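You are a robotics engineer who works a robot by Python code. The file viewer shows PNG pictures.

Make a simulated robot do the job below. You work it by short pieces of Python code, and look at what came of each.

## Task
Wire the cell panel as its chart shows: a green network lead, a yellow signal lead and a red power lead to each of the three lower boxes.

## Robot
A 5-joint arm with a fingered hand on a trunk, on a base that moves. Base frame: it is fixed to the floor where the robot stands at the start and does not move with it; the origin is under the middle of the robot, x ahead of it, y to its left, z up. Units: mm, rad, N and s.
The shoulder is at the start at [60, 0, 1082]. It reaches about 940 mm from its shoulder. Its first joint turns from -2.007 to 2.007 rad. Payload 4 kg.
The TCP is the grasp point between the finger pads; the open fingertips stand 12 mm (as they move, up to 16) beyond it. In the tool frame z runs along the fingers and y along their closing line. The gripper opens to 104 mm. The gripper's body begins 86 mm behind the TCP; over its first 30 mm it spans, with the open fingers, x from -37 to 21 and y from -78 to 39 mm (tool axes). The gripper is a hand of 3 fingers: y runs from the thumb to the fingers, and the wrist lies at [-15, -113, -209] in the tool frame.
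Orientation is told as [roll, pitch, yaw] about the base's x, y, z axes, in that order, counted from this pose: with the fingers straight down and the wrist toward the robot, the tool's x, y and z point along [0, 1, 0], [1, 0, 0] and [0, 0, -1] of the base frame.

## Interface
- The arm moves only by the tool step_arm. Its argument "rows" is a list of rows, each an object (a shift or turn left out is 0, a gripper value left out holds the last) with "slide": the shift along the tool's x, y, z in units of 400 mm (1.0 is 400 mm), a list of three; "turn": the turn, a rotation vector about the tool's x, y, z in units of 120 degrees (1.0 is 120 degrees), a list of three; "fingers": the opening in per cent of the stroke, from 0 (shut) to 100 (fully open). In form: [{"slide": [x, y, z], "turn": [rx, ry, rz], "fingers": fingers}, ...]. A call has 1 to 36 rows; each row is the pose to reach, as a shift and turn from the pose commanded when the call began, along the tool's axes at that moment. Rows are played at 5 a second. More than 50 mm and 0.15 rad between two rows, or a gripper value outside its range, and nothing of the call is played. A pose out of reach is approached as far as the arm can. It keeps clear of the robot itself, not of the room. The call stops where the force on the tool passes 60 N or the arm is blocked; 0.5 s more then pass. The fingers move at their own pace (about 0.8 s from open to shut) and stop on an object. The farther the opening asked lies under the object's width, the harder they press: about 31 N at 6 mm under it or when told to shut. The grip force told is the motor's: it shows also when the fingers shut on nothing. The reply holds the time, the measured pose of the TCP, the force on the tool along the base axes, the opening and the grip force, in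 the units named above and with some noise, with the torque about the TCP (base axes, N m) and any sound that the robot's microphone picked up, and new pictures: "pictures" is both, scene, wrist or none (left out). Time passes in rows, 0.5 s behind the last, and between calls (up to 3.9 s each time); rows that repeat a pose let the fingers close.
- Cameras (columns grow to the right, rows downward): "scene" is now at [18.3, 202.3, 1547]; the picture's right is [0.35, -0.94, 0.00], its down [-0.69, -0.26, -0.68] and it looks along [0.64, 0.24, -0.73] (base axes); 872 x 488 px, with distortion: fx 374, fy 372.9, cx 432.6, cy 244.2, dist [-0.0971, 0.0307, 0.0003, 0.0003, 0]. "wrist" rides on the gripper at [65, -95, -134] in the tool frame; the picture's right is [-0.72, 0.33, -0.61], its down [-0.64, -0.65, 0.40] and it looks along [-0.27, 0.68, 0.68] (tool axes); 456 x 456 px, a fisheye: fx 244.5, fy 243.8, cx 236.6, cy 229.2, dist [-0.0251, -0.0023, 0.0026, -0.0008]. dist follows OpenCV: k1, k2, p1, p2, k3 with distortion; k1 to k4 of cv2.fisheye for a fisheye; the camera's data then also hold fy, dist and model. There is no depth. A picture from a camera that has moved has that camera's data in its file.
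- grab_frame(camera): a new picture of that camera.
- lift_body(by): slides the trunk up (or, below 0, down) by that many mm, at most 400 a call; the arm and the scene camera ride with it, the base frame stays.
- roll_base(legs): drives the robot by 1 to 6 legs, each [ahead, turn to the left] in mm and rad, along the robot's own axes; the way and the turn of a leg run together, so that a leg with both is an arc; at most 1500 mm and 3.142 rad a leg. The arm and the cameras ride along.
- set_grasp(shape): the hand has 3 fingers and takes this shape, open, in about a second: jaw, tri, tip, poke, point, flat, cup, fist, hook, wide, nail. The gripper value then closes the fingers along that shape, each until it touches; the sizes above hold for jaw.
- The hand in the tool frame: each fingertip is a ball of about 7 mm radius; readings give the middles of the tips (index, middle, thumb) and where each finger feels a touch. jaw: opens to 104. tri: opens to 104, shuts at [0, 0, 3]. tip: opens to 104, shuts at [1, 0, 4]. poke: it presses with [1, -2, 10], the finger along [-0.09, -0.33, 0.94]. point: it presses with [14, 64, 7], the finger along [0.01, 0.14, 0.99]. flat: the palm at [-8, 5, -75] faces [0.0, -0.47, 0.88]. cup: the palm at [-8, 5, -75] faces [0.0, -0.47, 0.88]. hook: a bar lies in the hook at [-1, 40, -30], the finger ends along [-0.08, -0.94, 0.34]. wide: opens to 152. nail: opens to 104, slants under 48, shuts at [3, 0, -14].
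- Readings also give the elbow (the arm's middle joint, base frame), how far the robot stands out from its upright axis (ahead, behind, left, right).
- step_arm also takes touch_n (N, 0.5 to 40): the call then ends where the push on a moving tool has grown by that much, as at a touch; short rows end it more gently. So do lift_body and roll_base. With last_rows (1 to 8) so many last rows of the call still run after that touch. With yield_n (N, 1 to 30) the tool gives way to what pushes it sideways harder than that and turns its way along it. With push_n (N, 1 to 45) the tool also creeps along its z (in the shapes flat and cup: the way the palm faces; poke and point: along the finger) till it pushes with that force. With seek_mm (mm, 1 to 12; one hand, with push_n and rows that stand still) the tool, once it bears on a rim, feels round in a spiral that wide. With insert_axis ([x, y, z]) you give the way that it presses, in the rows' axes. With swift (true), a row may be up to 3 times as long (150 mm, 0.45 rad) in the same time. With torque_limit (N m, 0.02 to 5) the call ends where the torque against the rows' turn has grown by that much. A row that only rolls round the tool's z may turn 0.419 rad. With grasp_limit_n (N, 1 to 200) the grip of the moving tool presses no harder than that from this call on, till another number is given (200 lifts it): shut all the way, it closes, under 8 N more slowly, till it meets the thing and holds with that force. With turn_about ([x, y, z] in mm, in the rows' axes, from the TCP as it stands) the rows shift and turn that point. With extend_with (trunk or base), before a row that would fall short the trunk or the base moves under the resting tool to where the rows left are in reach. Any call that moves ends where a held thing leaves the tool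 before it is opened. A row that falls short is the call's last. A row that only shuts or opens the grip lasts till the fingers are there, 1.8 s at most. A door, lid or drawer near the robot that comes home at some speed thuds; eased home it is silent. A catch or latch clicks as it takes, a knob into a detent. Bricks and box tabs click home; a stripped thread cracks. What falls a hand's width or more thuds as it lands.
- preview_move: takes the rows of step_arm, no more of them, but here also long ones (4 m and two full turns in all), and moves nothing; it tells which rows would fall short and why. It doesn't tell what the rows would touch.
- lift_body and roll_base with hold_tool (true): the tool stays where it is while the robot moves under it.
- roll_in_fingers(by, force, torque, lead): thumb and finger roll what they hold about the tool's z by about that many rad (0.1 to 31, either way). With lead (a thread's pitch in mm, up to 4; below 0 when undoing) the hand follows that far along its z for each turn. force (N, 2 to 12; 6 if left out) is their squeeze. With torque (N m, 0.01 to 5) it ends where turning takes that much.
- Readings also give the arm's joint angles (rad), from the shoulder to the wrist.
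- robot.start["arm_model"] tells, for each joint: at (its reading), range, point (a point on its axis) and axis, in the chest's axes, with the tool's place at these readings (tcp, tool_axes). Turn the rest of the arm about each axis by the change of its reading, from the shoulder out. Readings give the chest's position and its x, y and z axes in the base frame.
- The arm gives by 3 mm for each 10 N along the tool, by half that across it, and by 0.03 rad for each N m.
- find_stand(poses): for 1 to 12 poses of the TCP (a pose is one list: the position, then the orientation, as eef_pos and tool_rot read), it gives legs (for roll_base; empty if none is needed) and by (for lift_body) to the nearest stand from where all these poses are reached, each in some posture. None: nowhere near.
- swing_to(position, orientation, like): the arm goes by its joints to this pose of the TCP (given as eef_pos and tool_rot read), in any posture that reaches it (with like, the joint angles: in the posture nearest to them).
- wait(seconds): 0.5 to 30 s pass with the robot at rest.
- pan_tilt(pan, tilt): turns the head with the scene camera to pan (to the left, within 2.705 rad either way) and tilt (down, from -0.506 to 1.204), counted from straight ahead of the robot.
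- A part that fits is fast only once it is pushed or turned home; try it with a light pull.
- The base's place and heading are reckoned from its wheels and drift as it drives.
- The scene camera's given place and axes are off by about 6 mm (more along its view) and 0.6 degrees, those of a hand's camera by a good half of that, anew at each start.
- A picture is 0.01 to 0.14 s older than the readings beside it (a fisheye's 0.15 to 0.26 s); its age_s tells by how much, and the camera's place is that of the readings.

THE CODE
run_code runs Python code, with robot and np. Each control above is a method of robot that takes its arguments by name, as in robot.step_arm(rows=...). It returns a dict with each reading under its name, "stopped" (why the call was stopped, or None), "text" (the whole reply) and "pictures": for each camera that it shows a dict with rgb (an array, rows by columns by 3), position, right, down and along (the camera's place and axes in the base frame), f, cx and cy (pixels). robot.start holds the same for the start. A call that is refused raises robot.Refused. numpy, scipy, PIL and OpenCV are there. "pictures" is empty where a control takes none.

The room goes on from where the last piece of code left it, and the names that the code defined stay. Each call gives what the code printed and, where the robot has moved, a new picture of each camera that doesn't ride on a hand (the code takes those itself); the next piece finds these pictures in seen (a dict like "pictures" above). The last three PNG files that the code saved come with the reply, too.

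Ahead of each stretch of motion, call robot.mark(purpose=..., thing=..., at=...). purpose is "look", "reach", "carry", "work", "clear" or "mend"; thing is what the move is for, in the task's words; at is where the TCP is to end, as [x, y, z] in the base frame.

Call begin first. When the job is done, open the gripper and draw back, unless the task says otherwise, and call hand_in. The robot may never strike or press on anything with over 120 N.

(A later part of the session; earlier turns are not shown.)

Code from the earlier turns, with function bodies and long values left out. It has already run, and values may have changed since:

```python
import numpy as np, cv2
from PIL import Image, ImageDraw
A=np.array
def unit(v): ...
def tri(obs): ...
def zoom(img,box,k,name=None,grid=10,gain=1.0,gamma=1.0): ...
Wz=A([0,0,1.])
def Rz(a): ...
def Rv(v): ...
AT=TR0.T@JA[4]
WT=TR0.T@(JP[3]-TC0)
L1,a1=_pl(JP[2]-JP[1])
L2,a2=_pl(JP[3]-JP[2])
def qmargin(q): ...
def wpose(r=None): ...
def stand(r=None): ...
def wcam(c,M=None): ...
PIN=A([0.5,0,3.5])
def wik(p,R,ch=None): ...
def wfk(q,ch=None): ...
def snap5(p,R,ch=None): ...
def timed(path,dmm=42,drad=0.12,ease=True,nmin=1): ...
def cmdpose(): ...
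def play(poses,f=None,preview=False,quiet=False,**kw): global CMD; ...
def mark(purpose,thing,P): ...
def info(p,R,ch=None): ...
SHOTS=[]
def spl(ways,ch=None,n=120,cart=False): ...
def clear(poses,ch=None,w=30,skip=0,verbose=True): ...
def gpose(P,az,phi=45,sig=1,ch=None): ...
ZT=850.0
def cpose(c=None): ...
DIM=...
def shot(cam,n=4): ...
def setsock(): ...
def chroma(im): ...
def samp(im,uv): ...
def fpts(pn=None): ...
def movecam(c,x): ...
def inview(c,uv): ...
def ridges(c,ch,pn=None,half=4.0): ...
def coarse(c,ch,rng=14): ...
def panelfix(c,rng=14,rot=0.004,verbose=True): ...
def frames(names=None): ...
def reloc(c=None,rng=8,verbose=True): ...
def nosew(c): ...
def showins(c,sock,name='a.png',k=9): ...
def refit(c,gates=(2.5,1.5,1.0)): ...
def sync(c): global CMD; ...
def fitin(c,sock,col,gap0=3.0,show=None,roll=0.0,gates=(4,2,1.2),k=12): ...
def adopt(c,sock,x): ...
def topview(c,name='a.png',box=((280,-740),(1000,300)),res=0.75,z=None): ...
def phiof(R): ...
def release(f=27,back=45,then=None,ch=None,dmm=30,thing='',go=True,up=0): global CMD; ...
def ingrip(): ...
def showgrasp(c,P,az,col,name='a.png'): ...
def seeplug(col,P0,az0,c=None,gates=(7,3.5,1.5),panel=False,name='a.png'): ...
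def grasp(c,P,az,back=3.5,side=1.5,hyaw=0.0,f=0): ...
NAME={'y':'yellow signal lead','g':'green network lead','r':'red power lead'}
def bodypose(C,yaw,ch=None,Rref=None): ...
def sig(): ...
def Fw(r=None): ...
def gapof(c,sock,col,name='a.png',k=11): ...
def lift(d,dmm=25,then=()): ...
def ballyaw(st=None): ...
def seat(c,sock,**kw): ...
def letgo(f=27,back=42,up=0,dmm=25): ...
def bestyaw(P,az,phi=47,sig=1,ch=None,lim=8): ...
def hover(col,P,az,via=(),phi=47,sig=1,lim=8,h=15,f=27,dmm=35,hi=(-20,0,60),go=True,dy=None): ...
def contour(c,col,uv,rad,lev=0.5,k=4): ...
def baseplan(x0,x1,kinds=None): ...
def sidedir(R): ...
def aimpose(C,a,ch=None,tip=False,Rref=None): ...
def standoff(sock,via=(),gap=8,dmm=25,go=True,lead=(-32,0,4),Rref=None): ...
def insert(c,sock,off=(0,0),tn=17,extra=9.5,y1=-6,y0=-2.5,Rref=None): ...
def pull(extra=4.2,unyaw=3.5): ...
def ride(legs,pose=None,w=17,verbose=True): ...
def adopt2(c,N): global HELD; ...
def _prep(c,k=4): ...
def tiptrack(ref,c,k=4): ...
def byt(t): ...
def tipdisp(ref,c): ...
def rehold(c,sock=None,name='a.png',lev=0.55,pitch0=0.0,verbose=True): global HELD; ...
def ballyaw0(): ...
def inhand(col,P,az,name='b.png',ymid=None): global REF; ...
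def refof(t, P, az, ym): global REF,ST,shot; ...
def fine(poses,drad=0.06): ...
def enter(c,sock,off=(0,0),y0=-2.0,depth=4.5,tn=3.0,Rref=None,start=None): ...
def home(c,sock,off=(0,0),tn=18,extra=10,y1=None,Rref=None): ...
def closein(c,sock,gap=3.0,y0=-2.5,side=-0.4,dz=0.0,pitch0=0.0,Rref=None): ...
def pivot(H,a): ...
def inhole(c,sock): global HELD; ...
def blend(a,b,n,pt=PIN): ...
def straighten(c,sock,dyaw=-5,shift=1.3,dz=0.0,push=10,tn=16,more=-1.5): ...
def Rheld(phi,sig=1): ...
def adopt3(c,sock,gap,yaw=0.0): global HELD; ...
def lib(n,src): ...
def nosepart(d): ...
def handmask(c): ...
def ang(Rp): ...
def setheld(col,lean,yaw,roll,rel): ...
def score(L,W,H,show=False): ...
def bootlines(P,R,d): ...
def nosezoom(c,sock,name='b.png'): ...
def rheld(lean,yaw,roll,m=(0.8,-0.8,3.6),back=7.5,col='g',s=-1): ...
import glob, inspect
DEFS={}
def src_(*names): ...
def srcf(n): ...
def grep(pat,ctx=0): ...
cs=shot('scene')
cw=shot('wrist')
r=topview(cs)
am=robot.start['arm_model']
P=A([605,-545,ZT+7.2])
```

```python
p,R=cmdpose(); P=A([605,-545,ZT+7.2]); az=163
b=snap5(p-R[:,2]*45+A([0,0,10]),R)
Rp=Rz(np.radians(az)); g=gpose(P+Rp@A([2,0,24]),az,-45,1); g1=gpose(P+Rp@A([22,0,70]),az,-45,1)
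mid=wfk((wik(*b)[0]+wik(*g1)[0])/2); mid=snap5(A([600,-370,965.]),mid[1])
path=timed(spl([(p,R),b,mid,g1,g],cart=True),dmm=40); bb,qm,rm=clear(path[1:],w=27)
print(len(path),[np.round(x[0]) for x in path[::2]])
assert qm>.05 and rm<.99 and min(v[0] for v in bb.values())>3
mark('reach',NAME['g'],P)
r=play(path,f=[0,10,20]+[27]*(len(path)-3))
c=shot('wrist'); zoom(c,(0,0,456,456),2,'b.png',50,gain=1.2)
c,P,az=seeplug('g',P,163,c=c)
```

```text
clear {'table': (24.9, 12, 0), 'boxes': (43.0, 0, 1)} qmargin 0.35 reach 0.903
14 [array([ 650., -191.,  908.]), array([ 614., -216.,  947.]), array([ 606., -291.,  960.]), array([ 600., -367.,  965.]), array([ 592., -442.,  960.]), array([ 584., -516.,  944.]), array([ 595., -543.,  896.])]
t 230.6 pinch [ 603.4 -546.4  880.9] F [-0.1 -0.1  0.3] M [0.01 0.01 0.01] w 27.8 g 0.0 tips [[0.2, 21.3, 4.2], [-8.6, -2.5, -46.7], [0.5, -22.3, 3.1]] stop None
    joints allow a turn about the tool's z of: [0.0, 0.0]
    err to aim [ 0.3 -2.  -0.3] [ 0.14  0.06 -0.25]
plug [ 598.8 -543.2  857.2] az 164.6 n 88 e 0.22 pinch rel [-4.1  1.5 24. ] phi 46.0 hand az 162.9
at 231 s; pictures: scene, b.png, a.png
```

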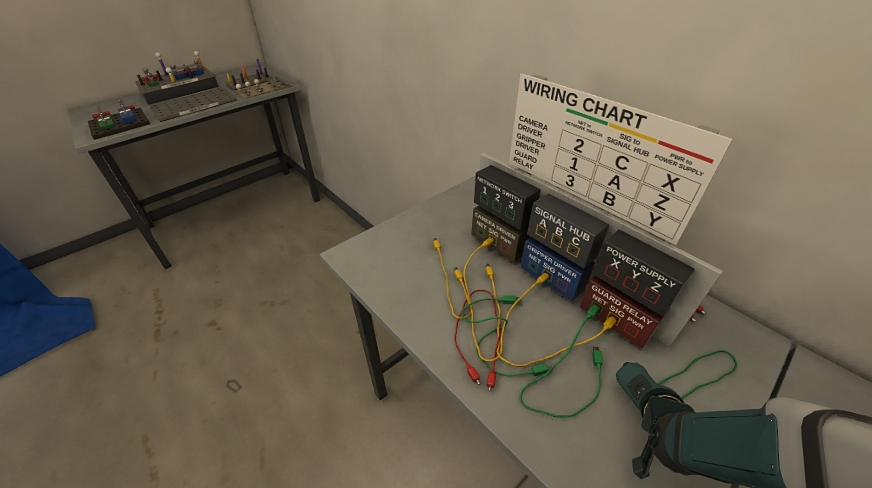

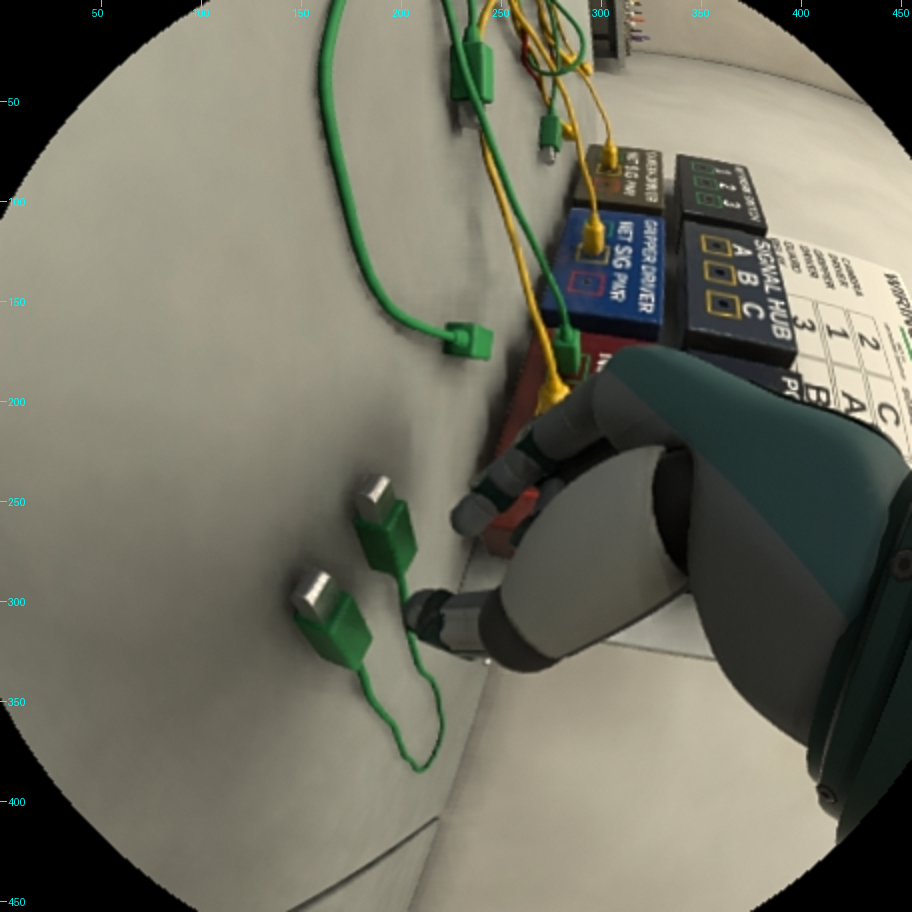

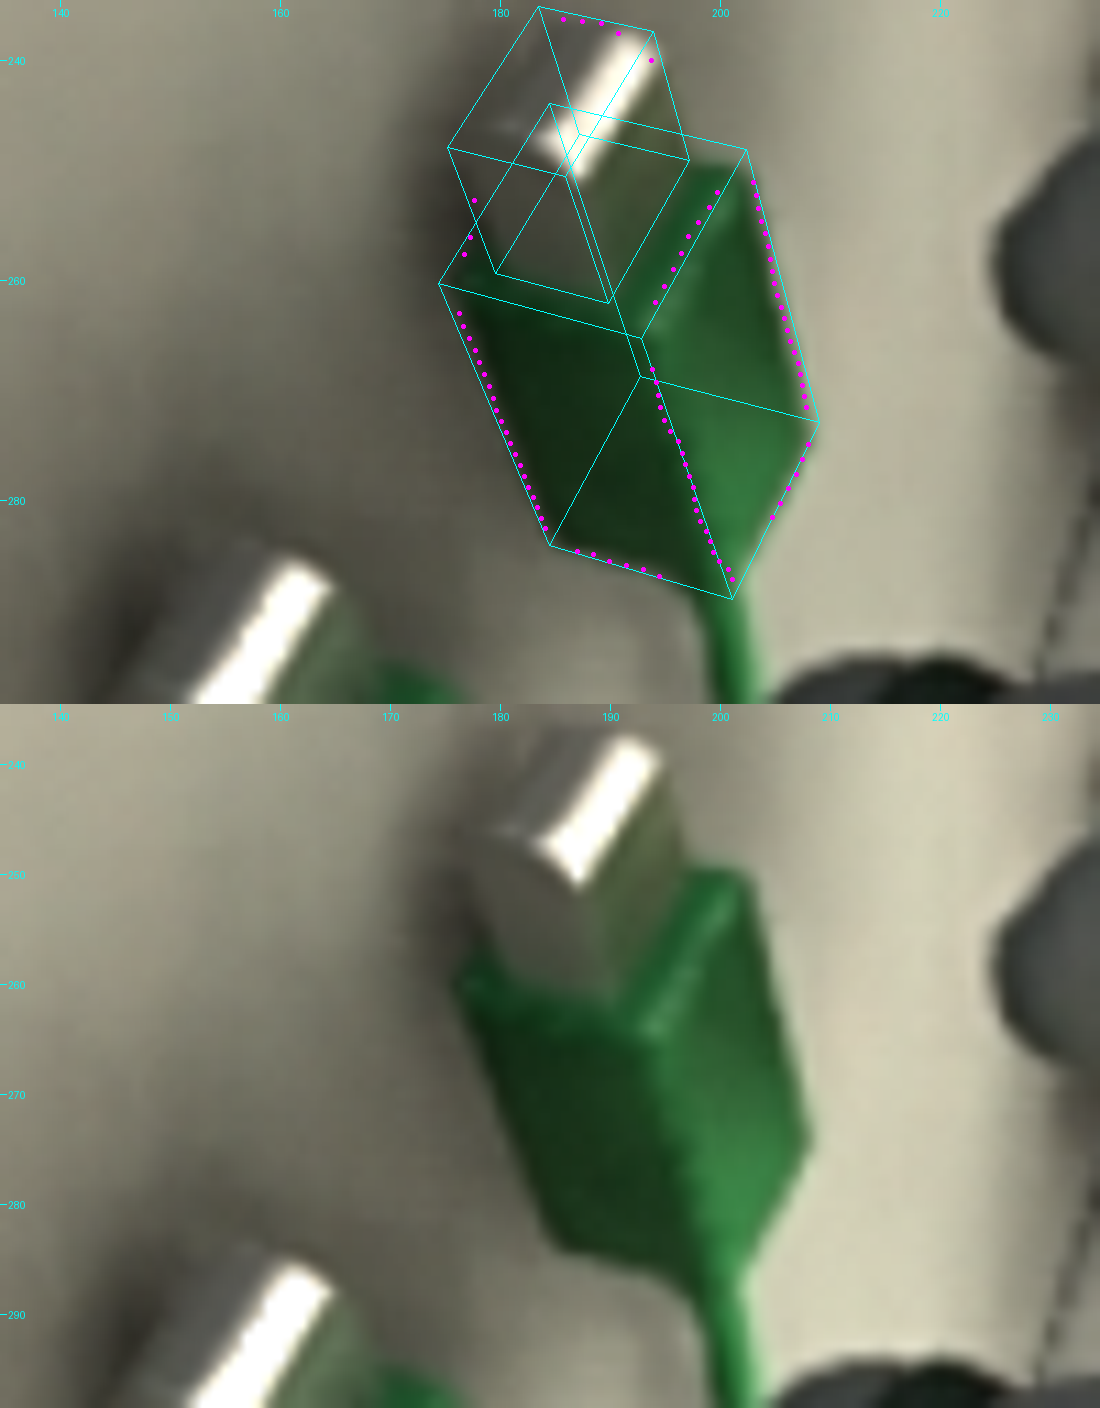

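```python
c.pop('fix',None); c.pop('tool',None)
c,P,az=seeplug('g',A([600,-543,ZT+7.2]),163,c=c,panel=True)
(Q,Rq),x,K,e,sd=edgefit(c['fix'],P,Rz(az),DIM['g'],E6[[0,1,2,5]],iters=(2,1.2,1),mask=handmask(c),prior=A([10,10,10,.1]))
print(Q,np.degrees(np.arctan2(Rq[1,0],Rq[0,0])),len(K),e,sd); showbox(c['fix'],Q,Rq,K,'b.png')
p,R=c['tool']; print(p+R@PIN, Rq.T@(p+R@PIN-Q))
cs=shot('scene'); topview(cs,'c.png')
```

```text
panel n 73 med px 0.08 shift [-3.8 -0.9  1.8] rot [ 0.31  0.01 -0.34] sd [2.89 1.32 0.97]
plug [ 600.3 -543.5  857.2] az 163.0 n 93 e 0.18 pinch rel [ 0.4  4.  26. ] phi 45.9 hand az 162.5
[ 600.247 -543.568  857.307] 162.6212791370889 94 0.1555658048652015 [0.872 0.545 0.442 0.01 ]
[ 598.74  -547.211  883.21 ] [ 0.35   3.927 25.903]
at 231 s; pictures: a.png, b.png, c.png
```

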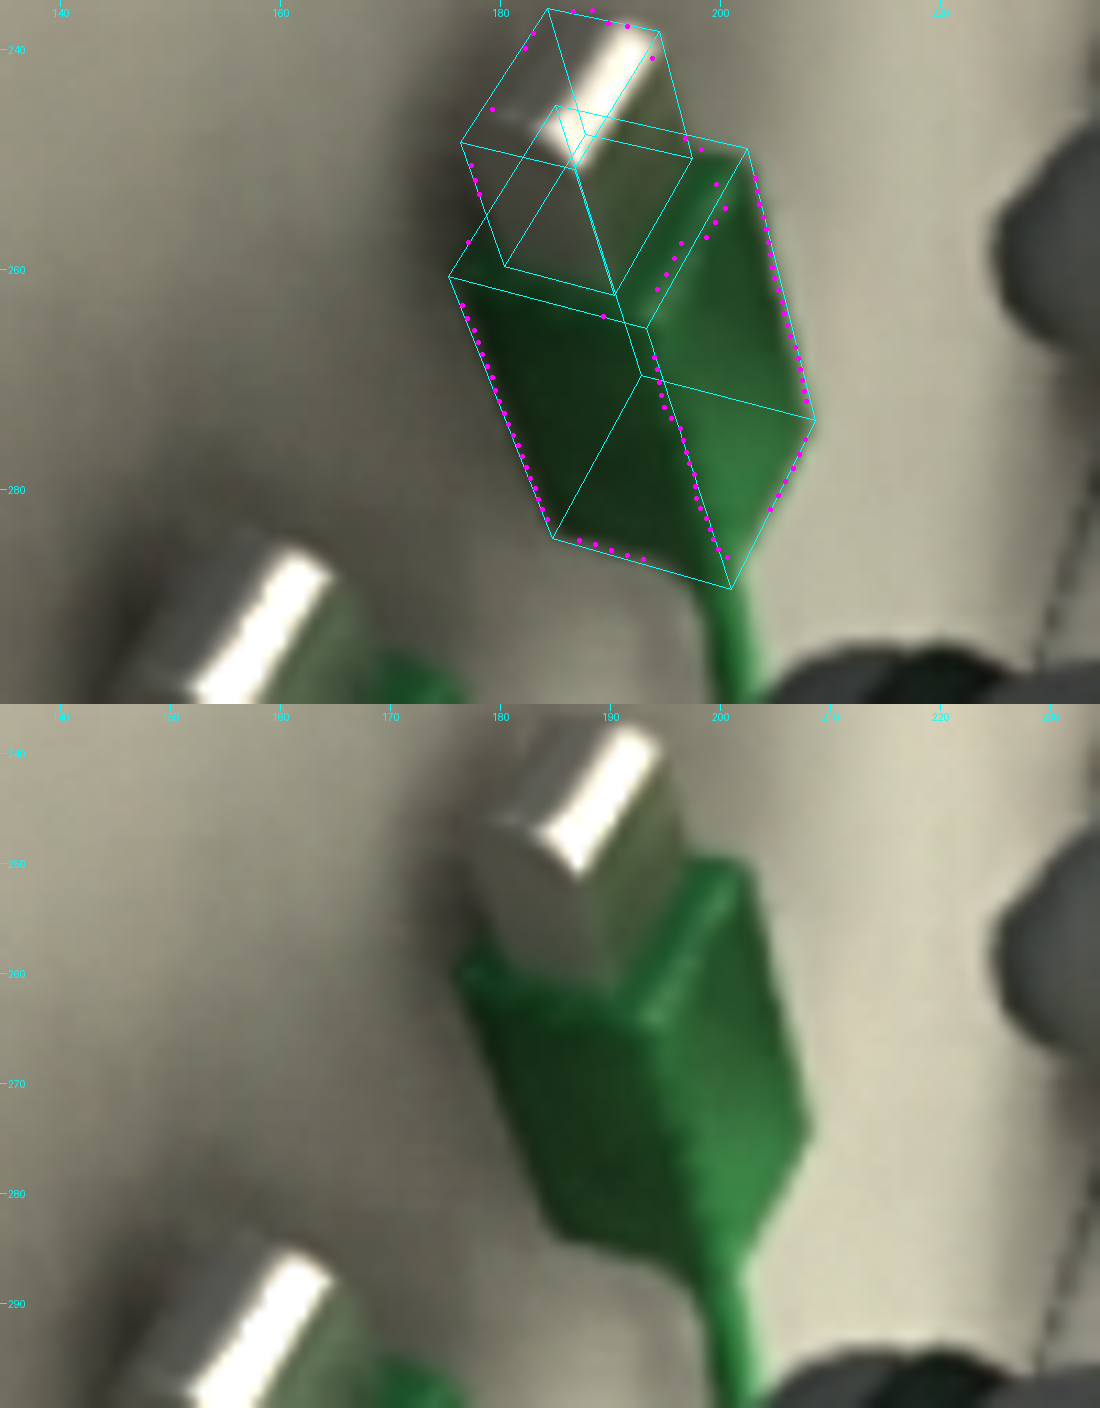

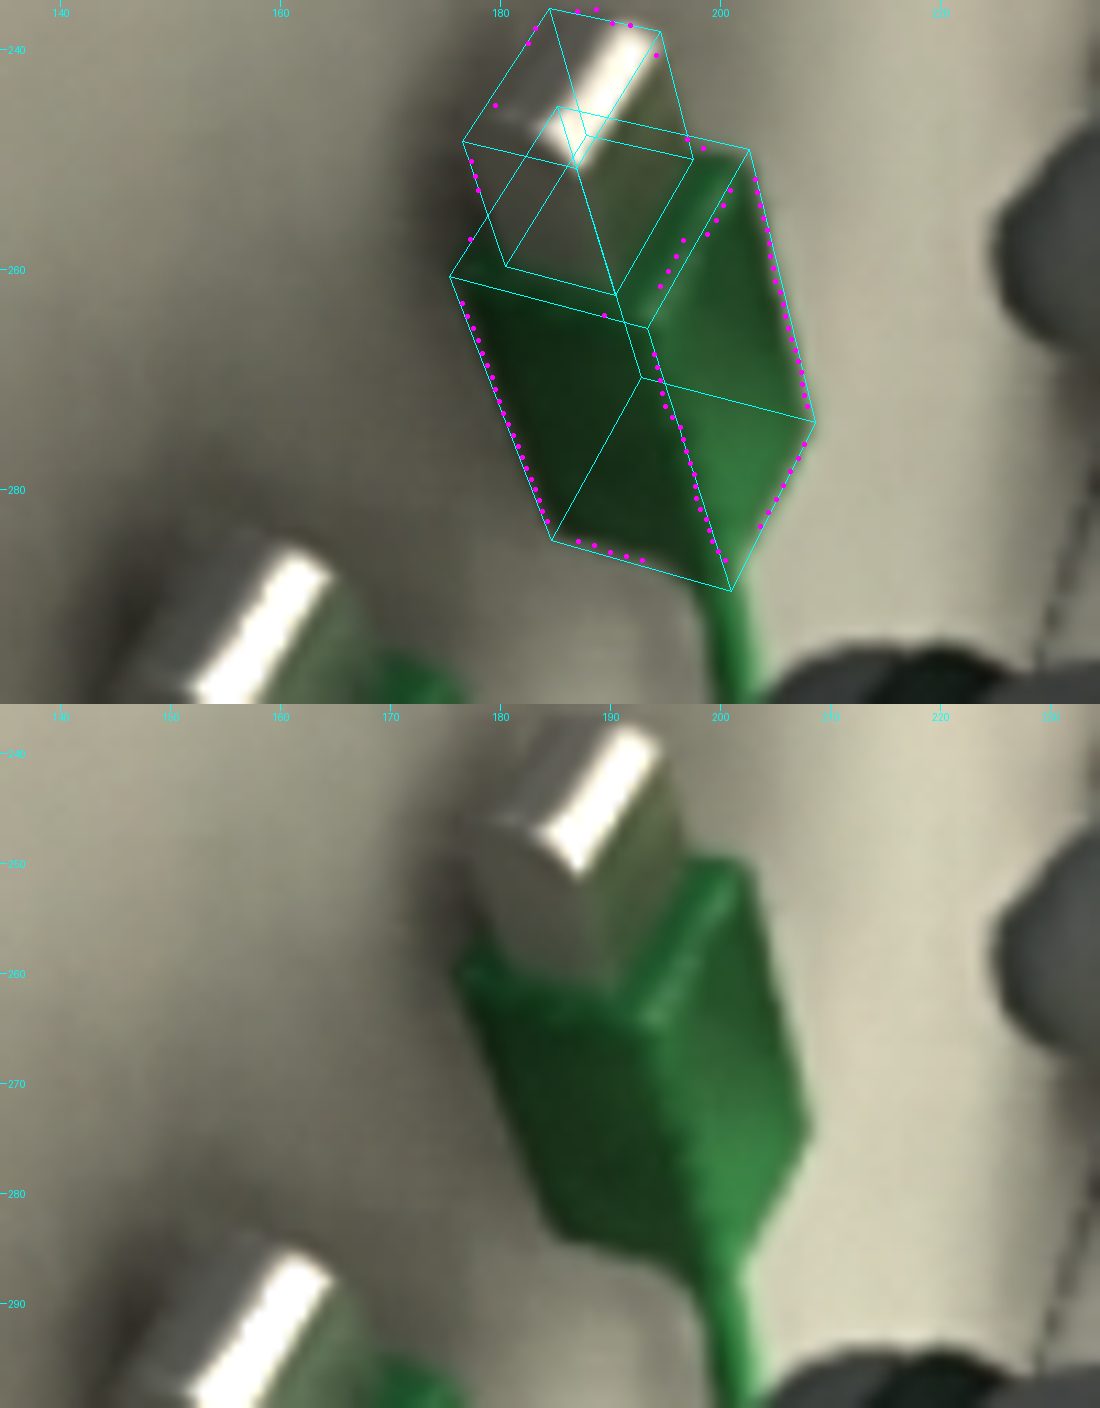

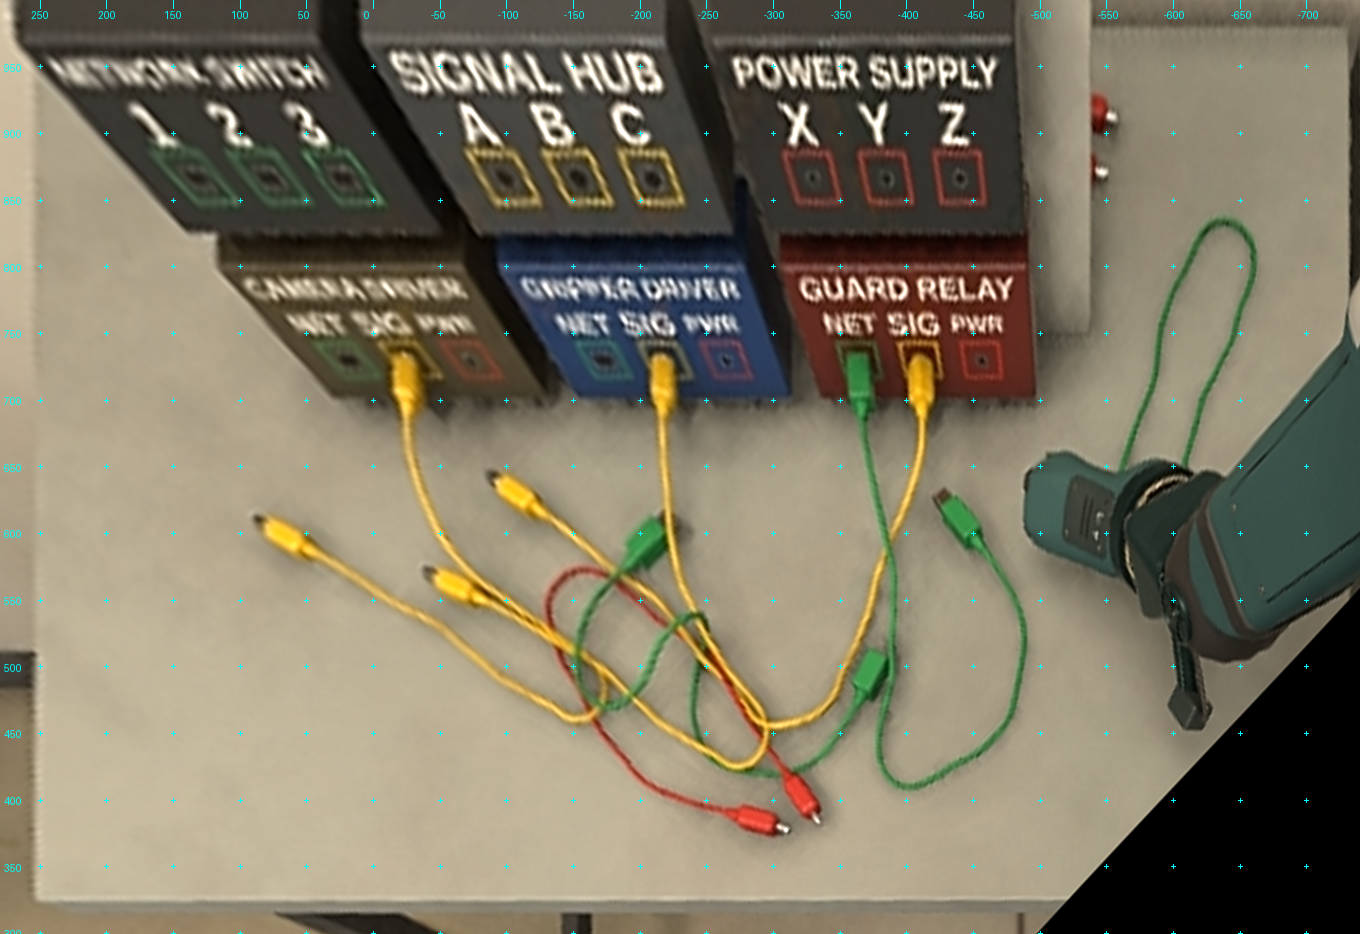

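```python
ok=descend(c,Q,np.radians(162.7),back=1.5,side=0.5); print(ok)
if ok:
    r=shut(200)
    c=shot('wrist'); zoom(c,(140,215,280,335),7,'a.png',20,gain=1.4)
```

```text
t 233.0 pinch [ 603.2 -544.1  858.7] F [ 0.2 -0.4  1.7] M [-0.    0.03 -0.02] w 28.9 g 0.1 tips [[0.2, 21.3, 4.2], [-8.6, -2.5, -46.7], [-0.8, -21.6, 3.1]] stop stopped in row 9: the force on the tool changed by as much as was asked; the commanded pose now lies on the row's line, as far along as the tool got
    touch: [[2.9, 23.0, 11.9], -, [3.3, -25.1, 12.2]]
    joints allow a turn about the tool's z of: [0.0, 0.0]
    stopped in row 9: the force on the tool changed by as much as was asked; the commanded pose now lies on the row's line, as far along as the tool got
    err to aim [1.7 0.4 6.9] [-0.16  0.2   0.25]
True
t 233.9 pinch [ 603.1 -544.1  858.9] F [-0.2  0.9  1.5] M [0.01 0.04 0.02] w 10.8 g 16.4 tips [[0.4, 14.5, 3.7], [-8.3, -3.9, -46.7], [-0.9, -14.1, 4.0]] stop None
    touch: [[1.2, 10.8, 6.9], -, [-0.6, -8.0, 5.3]]
    joints allow a turn about the tool's z of: [0.0, 0.0]
    err to aim [-0.1 -0.   0. ] [-0.03 -0.11 -0.11]
at 234 s; pictures: scene, a.png
```

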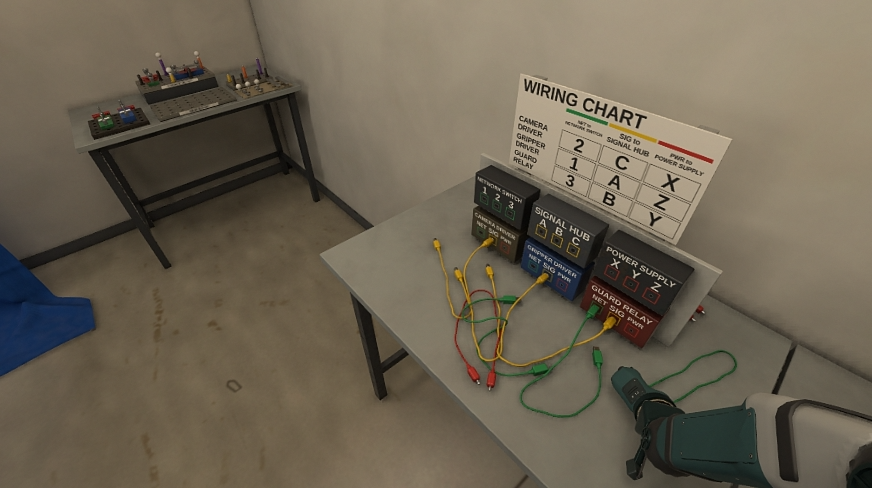

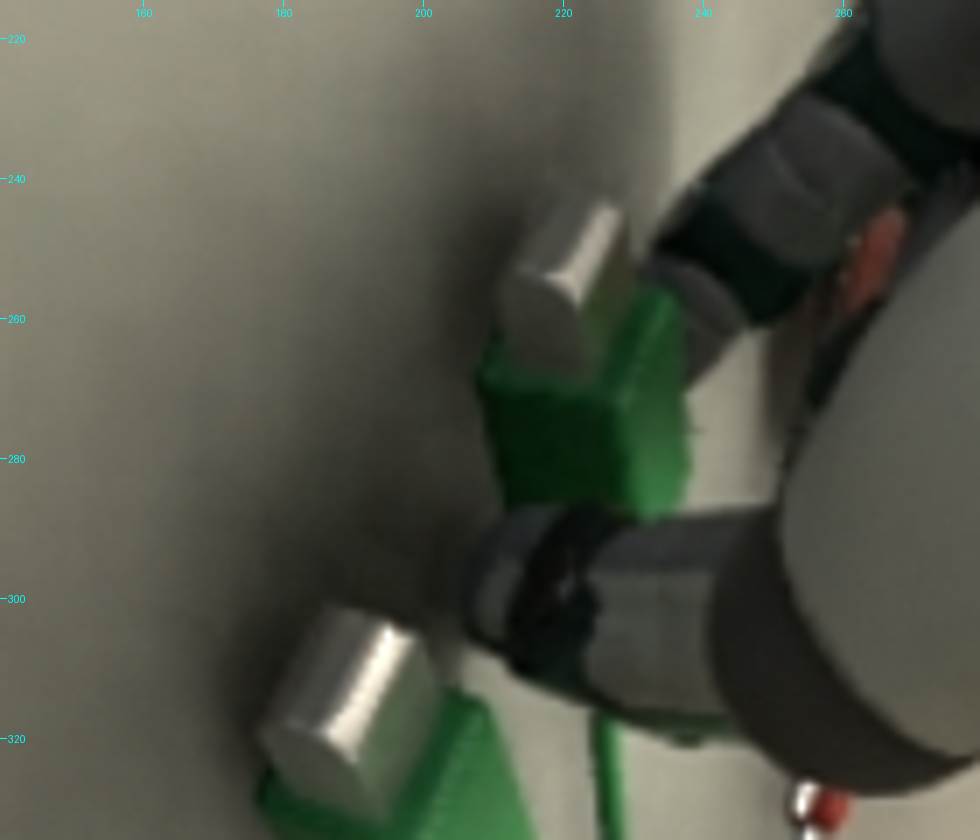

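```python
HELD=fakeheld('g',-46,1,back=1.5,h=8.7); c['fix']=wcam(c); c['tool']=cpose(c)
refitg(c); print(HELD)
```

```text
held: lean -46.0 yaw -0.7 roll -0.1 pinch rel [-3.2  1.2 -0.4] n 47 e 0.16 sd [1.2 0.6 0.3] [1.  1.3 2.4]
{'col': 'g', 'R': array([[ 0.694,  0.007, -0.72 ],
       [ 0.013, -1.   ,  0.002],
       [-0.72 , -0.011, -0.694]]), 'P': array([2.401, 1.201, 0.919]), 'by': -0.7380063490594984}
at 234 s; pictures: a.png
```

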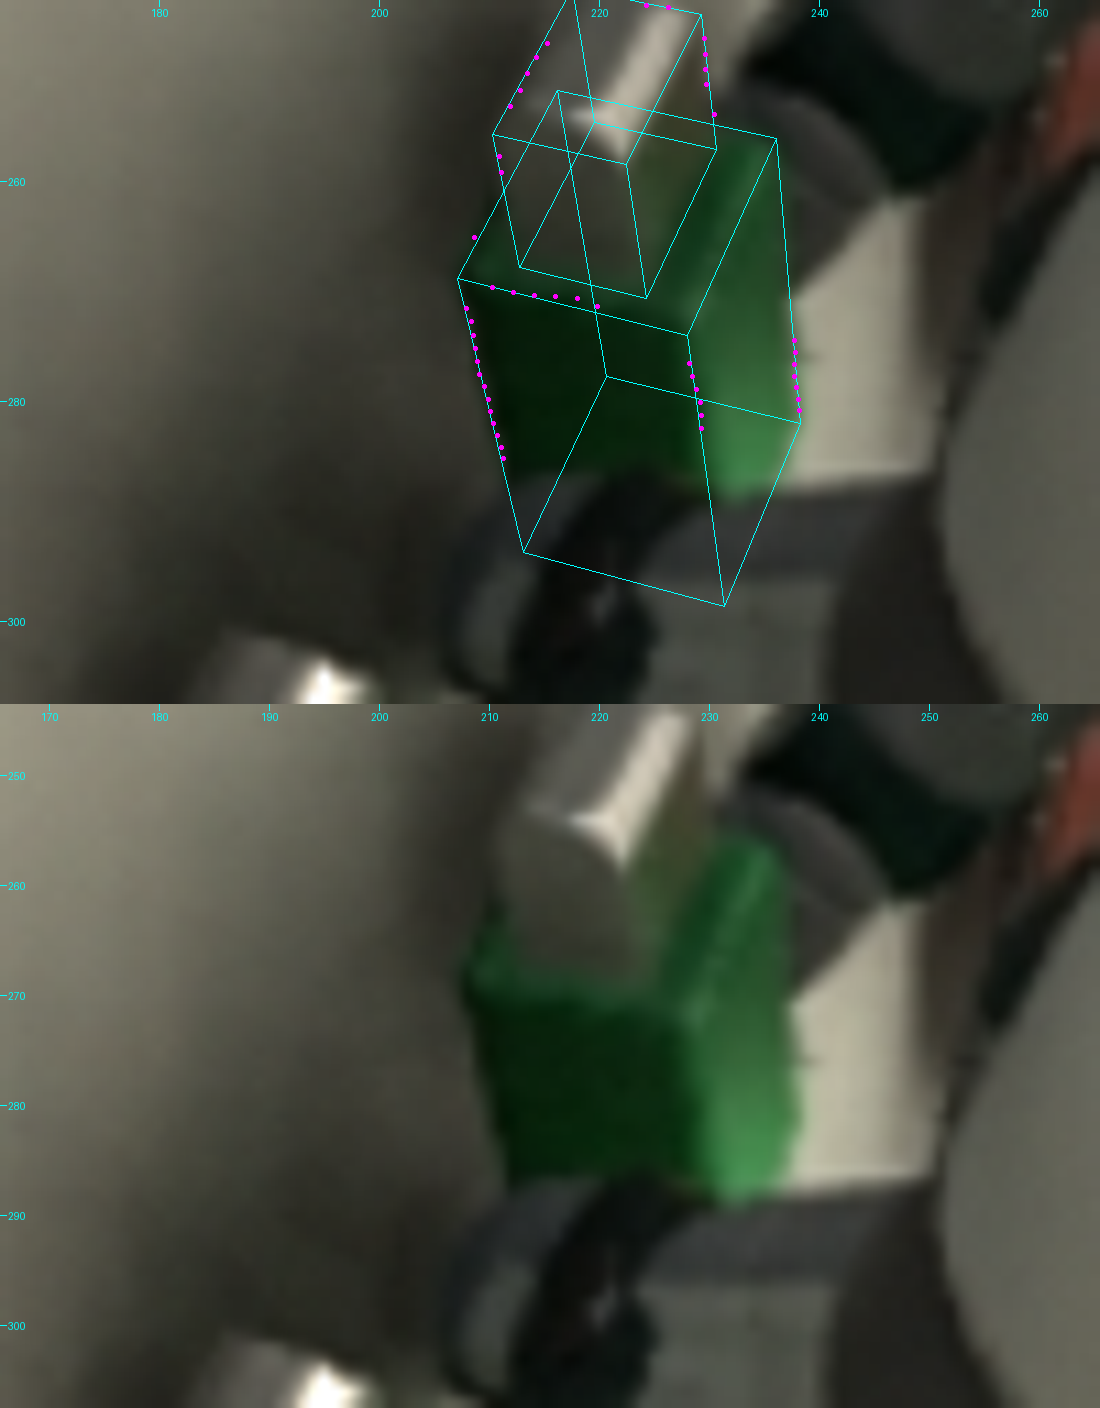

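```python
ws=[s for s in SHOTS[-8:] if s['model']=='fisheye']
for s in ws: print(cpose(s)[0].round(), 'fix' in s)
w1=[s for s in ws if abs(cpose(s)[0][1]+190)<10][-1]; w2=[s for s in ws if abs(cpose(s)[0][2]-885)<8 and cpose(s)[0][1]<-500][-1]
w1f=w1.get('fix') or panelfix(wcam(w1,w1['M']),8)[0]; w2f=w2['fix']; csf=wcam(cs,cs['M'])
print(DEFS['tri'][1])
print(tri([w1f,w2f],[(175,170),(275,65)]) if 0 else '')
a=zoom(w2,(205,0,305,90),9,None,10,gain=1.5); b=zoom(w1,(125,120,225,220),8,None,10,gain=1.4); d=zoom(cs,(480,280,570,390),8,None,10,gain=1.3)
O=Image.new('RGB',(1700,880)); O.paste(a,(0,0)); O.paste(b,(900,0)); O.save('a.png'); d.save('b.png')
```

```text
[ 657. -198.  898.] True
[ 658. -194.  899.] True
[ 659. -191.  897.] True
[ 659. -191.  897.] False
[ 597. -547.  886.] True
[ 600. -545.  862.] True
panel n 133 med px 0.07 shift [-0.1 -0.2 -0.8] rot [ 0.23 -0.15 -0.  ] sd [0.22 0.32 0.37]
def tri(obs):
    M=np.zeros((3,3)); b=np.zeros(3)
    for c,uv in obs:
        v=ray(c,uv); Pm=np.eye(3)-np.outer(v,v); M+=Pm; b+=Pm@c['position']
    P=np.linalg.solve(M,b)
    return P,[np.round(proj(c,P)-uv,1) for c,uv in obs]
at 234 s; pictures: a.png, b.png
```

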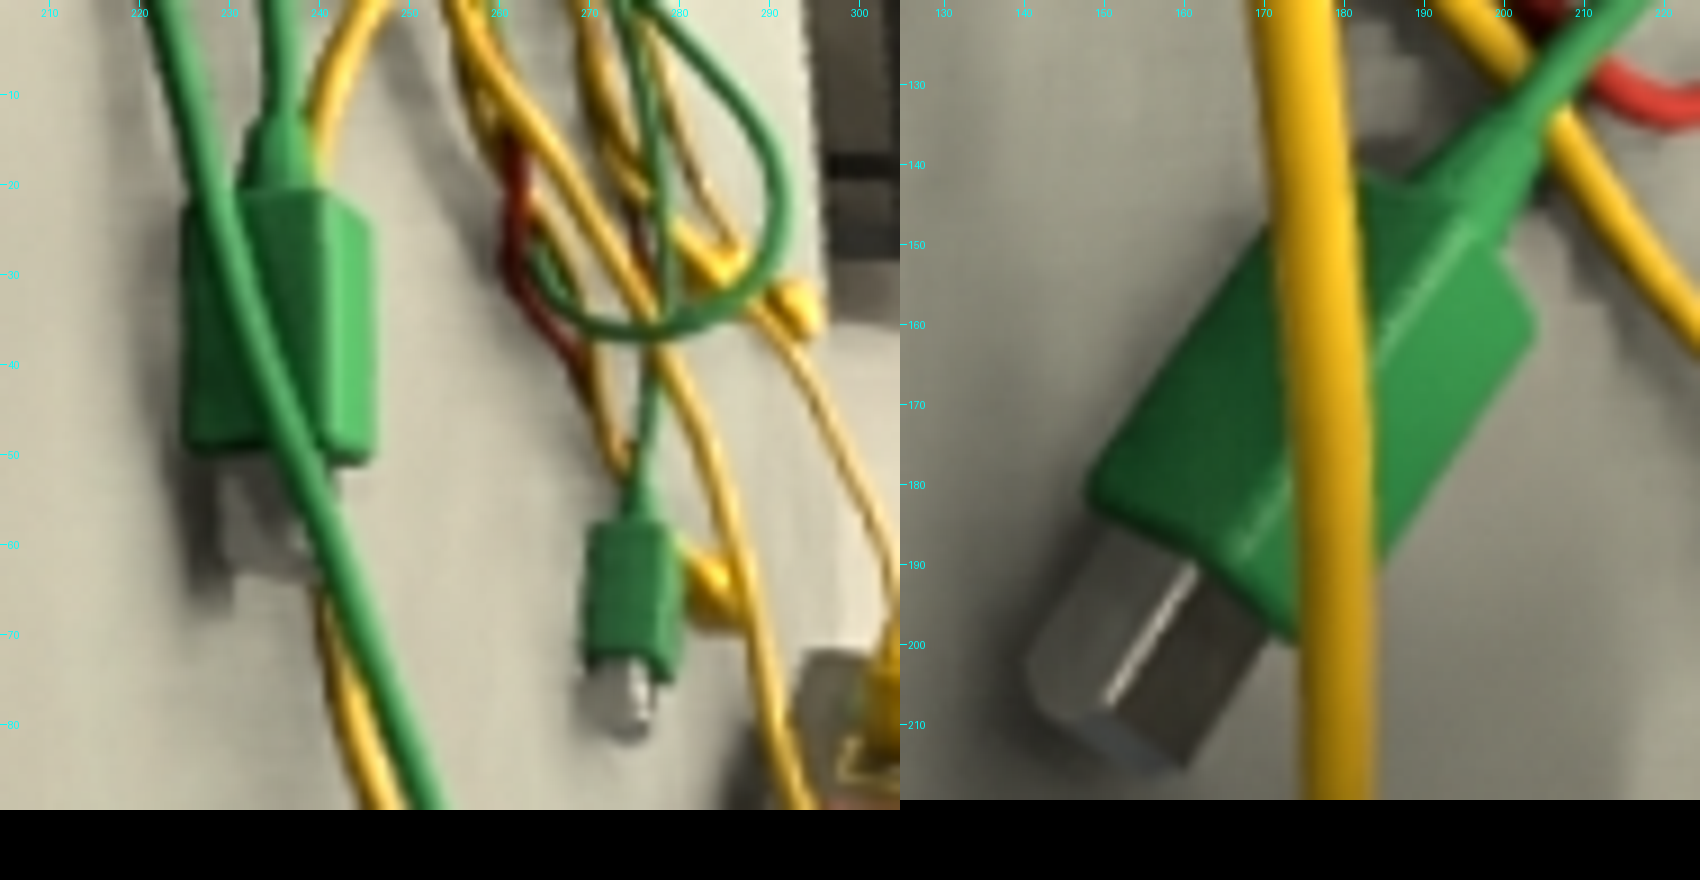

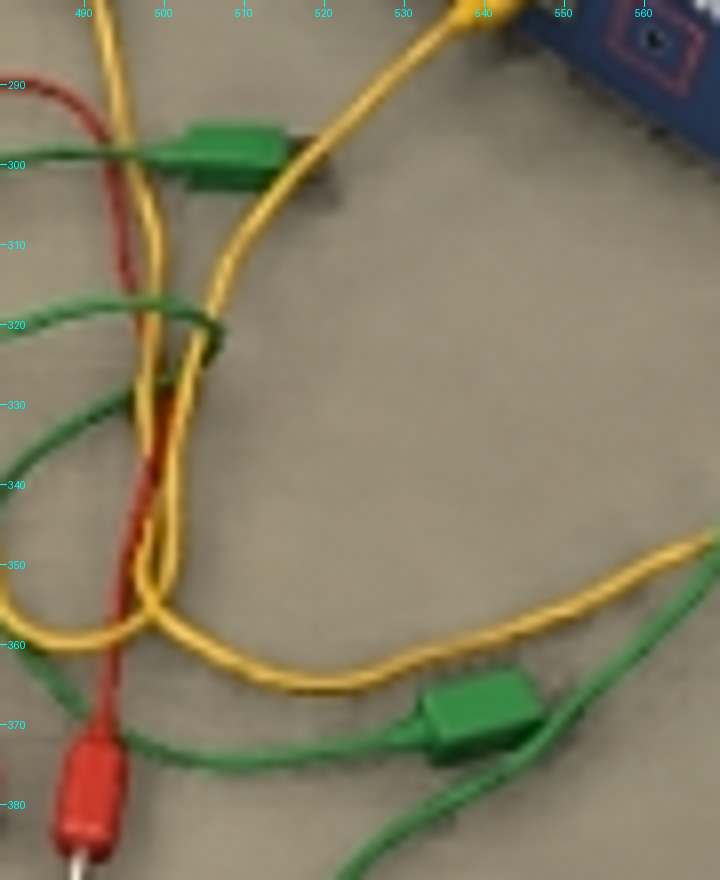

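```python
Pa,e=tri([(w1f,(176,172)),(w2f,(274.5,65)),(csf,(509,299))]); Na,e2=tri([(w1f,(151,207)),(w2f,(274,80))]); print(Pa,e,Na,e2)
Pb,e=tri([(w2f,(235,36)),(csf,(539,369.5))]); print(Pb,e)
def Rfrom(ex,roll=0):
    ex=unit(ex); ey=unit(np.cross(Wz,ex)); return np.stack([ex,ey,np.cross(ex,ey)],1)@Rv(A([np.radians(roll),0,0]))
for ro in (0,90,30,-30):
    (Q,Rq),x,K,e,sd=edgefit(w1f,Pa,Rfrom(Na-Pa,ro),DIM['g'],E6,iters=(4,2.5,1.5,1),prior=A([3,3,3,.4,.2,.2]))
    print('a',ro,Q.round(1),np.degrees([np.arctan2(Rq[1,0],Rq[0,0]),np.arcsin(Rq[2,0]),np.arctan2(Rq[2,1],Rq[2,2])]).round(1),len(K),round(e,2))
    if ro==0: showbox(w1f,Q,Rq,K,'a.png')
for ro in (0,90):
  for a0 in (-25,-10):
    (Q,Rq),x,K,e,sd=edgefit(w2f,Pb,Rfrom(Rz(np.radians(a0))[:,0],ro),DIM['g'],E6,iters=(4,2.5,1.5,1),prior=A([3,3,3,.1,.1,.2]))
    print('b',ro,Q.round(1),np.degrees([np.arctan2(Rq[1,0],Rq[0,0]),np.arcsin(Rq[2,0]),np.arctan2(Rq[2,1],Rq[2,2])]).round(1),len(K),round(e,2))
    if a0==-25: showbox(w2f,Q,Rq,K,'b.png' if ro==0 else 'c.png')
```

```text
[ 588.553 -208.345  858.444] [array([ 0.7, -1.8]), array([0.7, 1.3]), array([-0.4,  0.5])] [ 606.424 -225.947  857.948] [array([-0.1,  1.2]), array([-0.1, -0.3])]
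[ 490.463 -374.402  857.835] [array([0.3, 0.2]), array([-0.1,  0.2])]
a 0 [ 588.7 -206.8  857.2] [-43.5  -1.3   0.1] 109 0.18
a 90 [ 589.1 -206.2  856.5] [-42.3  -2.2  93.7] 104 0.17
a 30 [ 586.7 -209.1  859.2] [-42.3  -1.7  23.7] 87 0.18
a -30 [ 584.8 -211.7  862.5] [-44.3  -0.7 -12.5] 96 0.2
b 0 [ 490.  -376.9  859. ] [-33.8   2.6   1. ] 96 0.14
b 0 [ 490.5 -376.7  858.8] [-22.8  -1.    0.8] 90 0.17
b 90 [ 491.9 -370.5  856.6] [-28.4   1.5  92.8] 94 0.15
b 90 [ 492.1 -371.1  856.7] [-16.6  -2.5  92.8] 93 0.15
at 234 s; pictures: a.png, b.png, c.png
```

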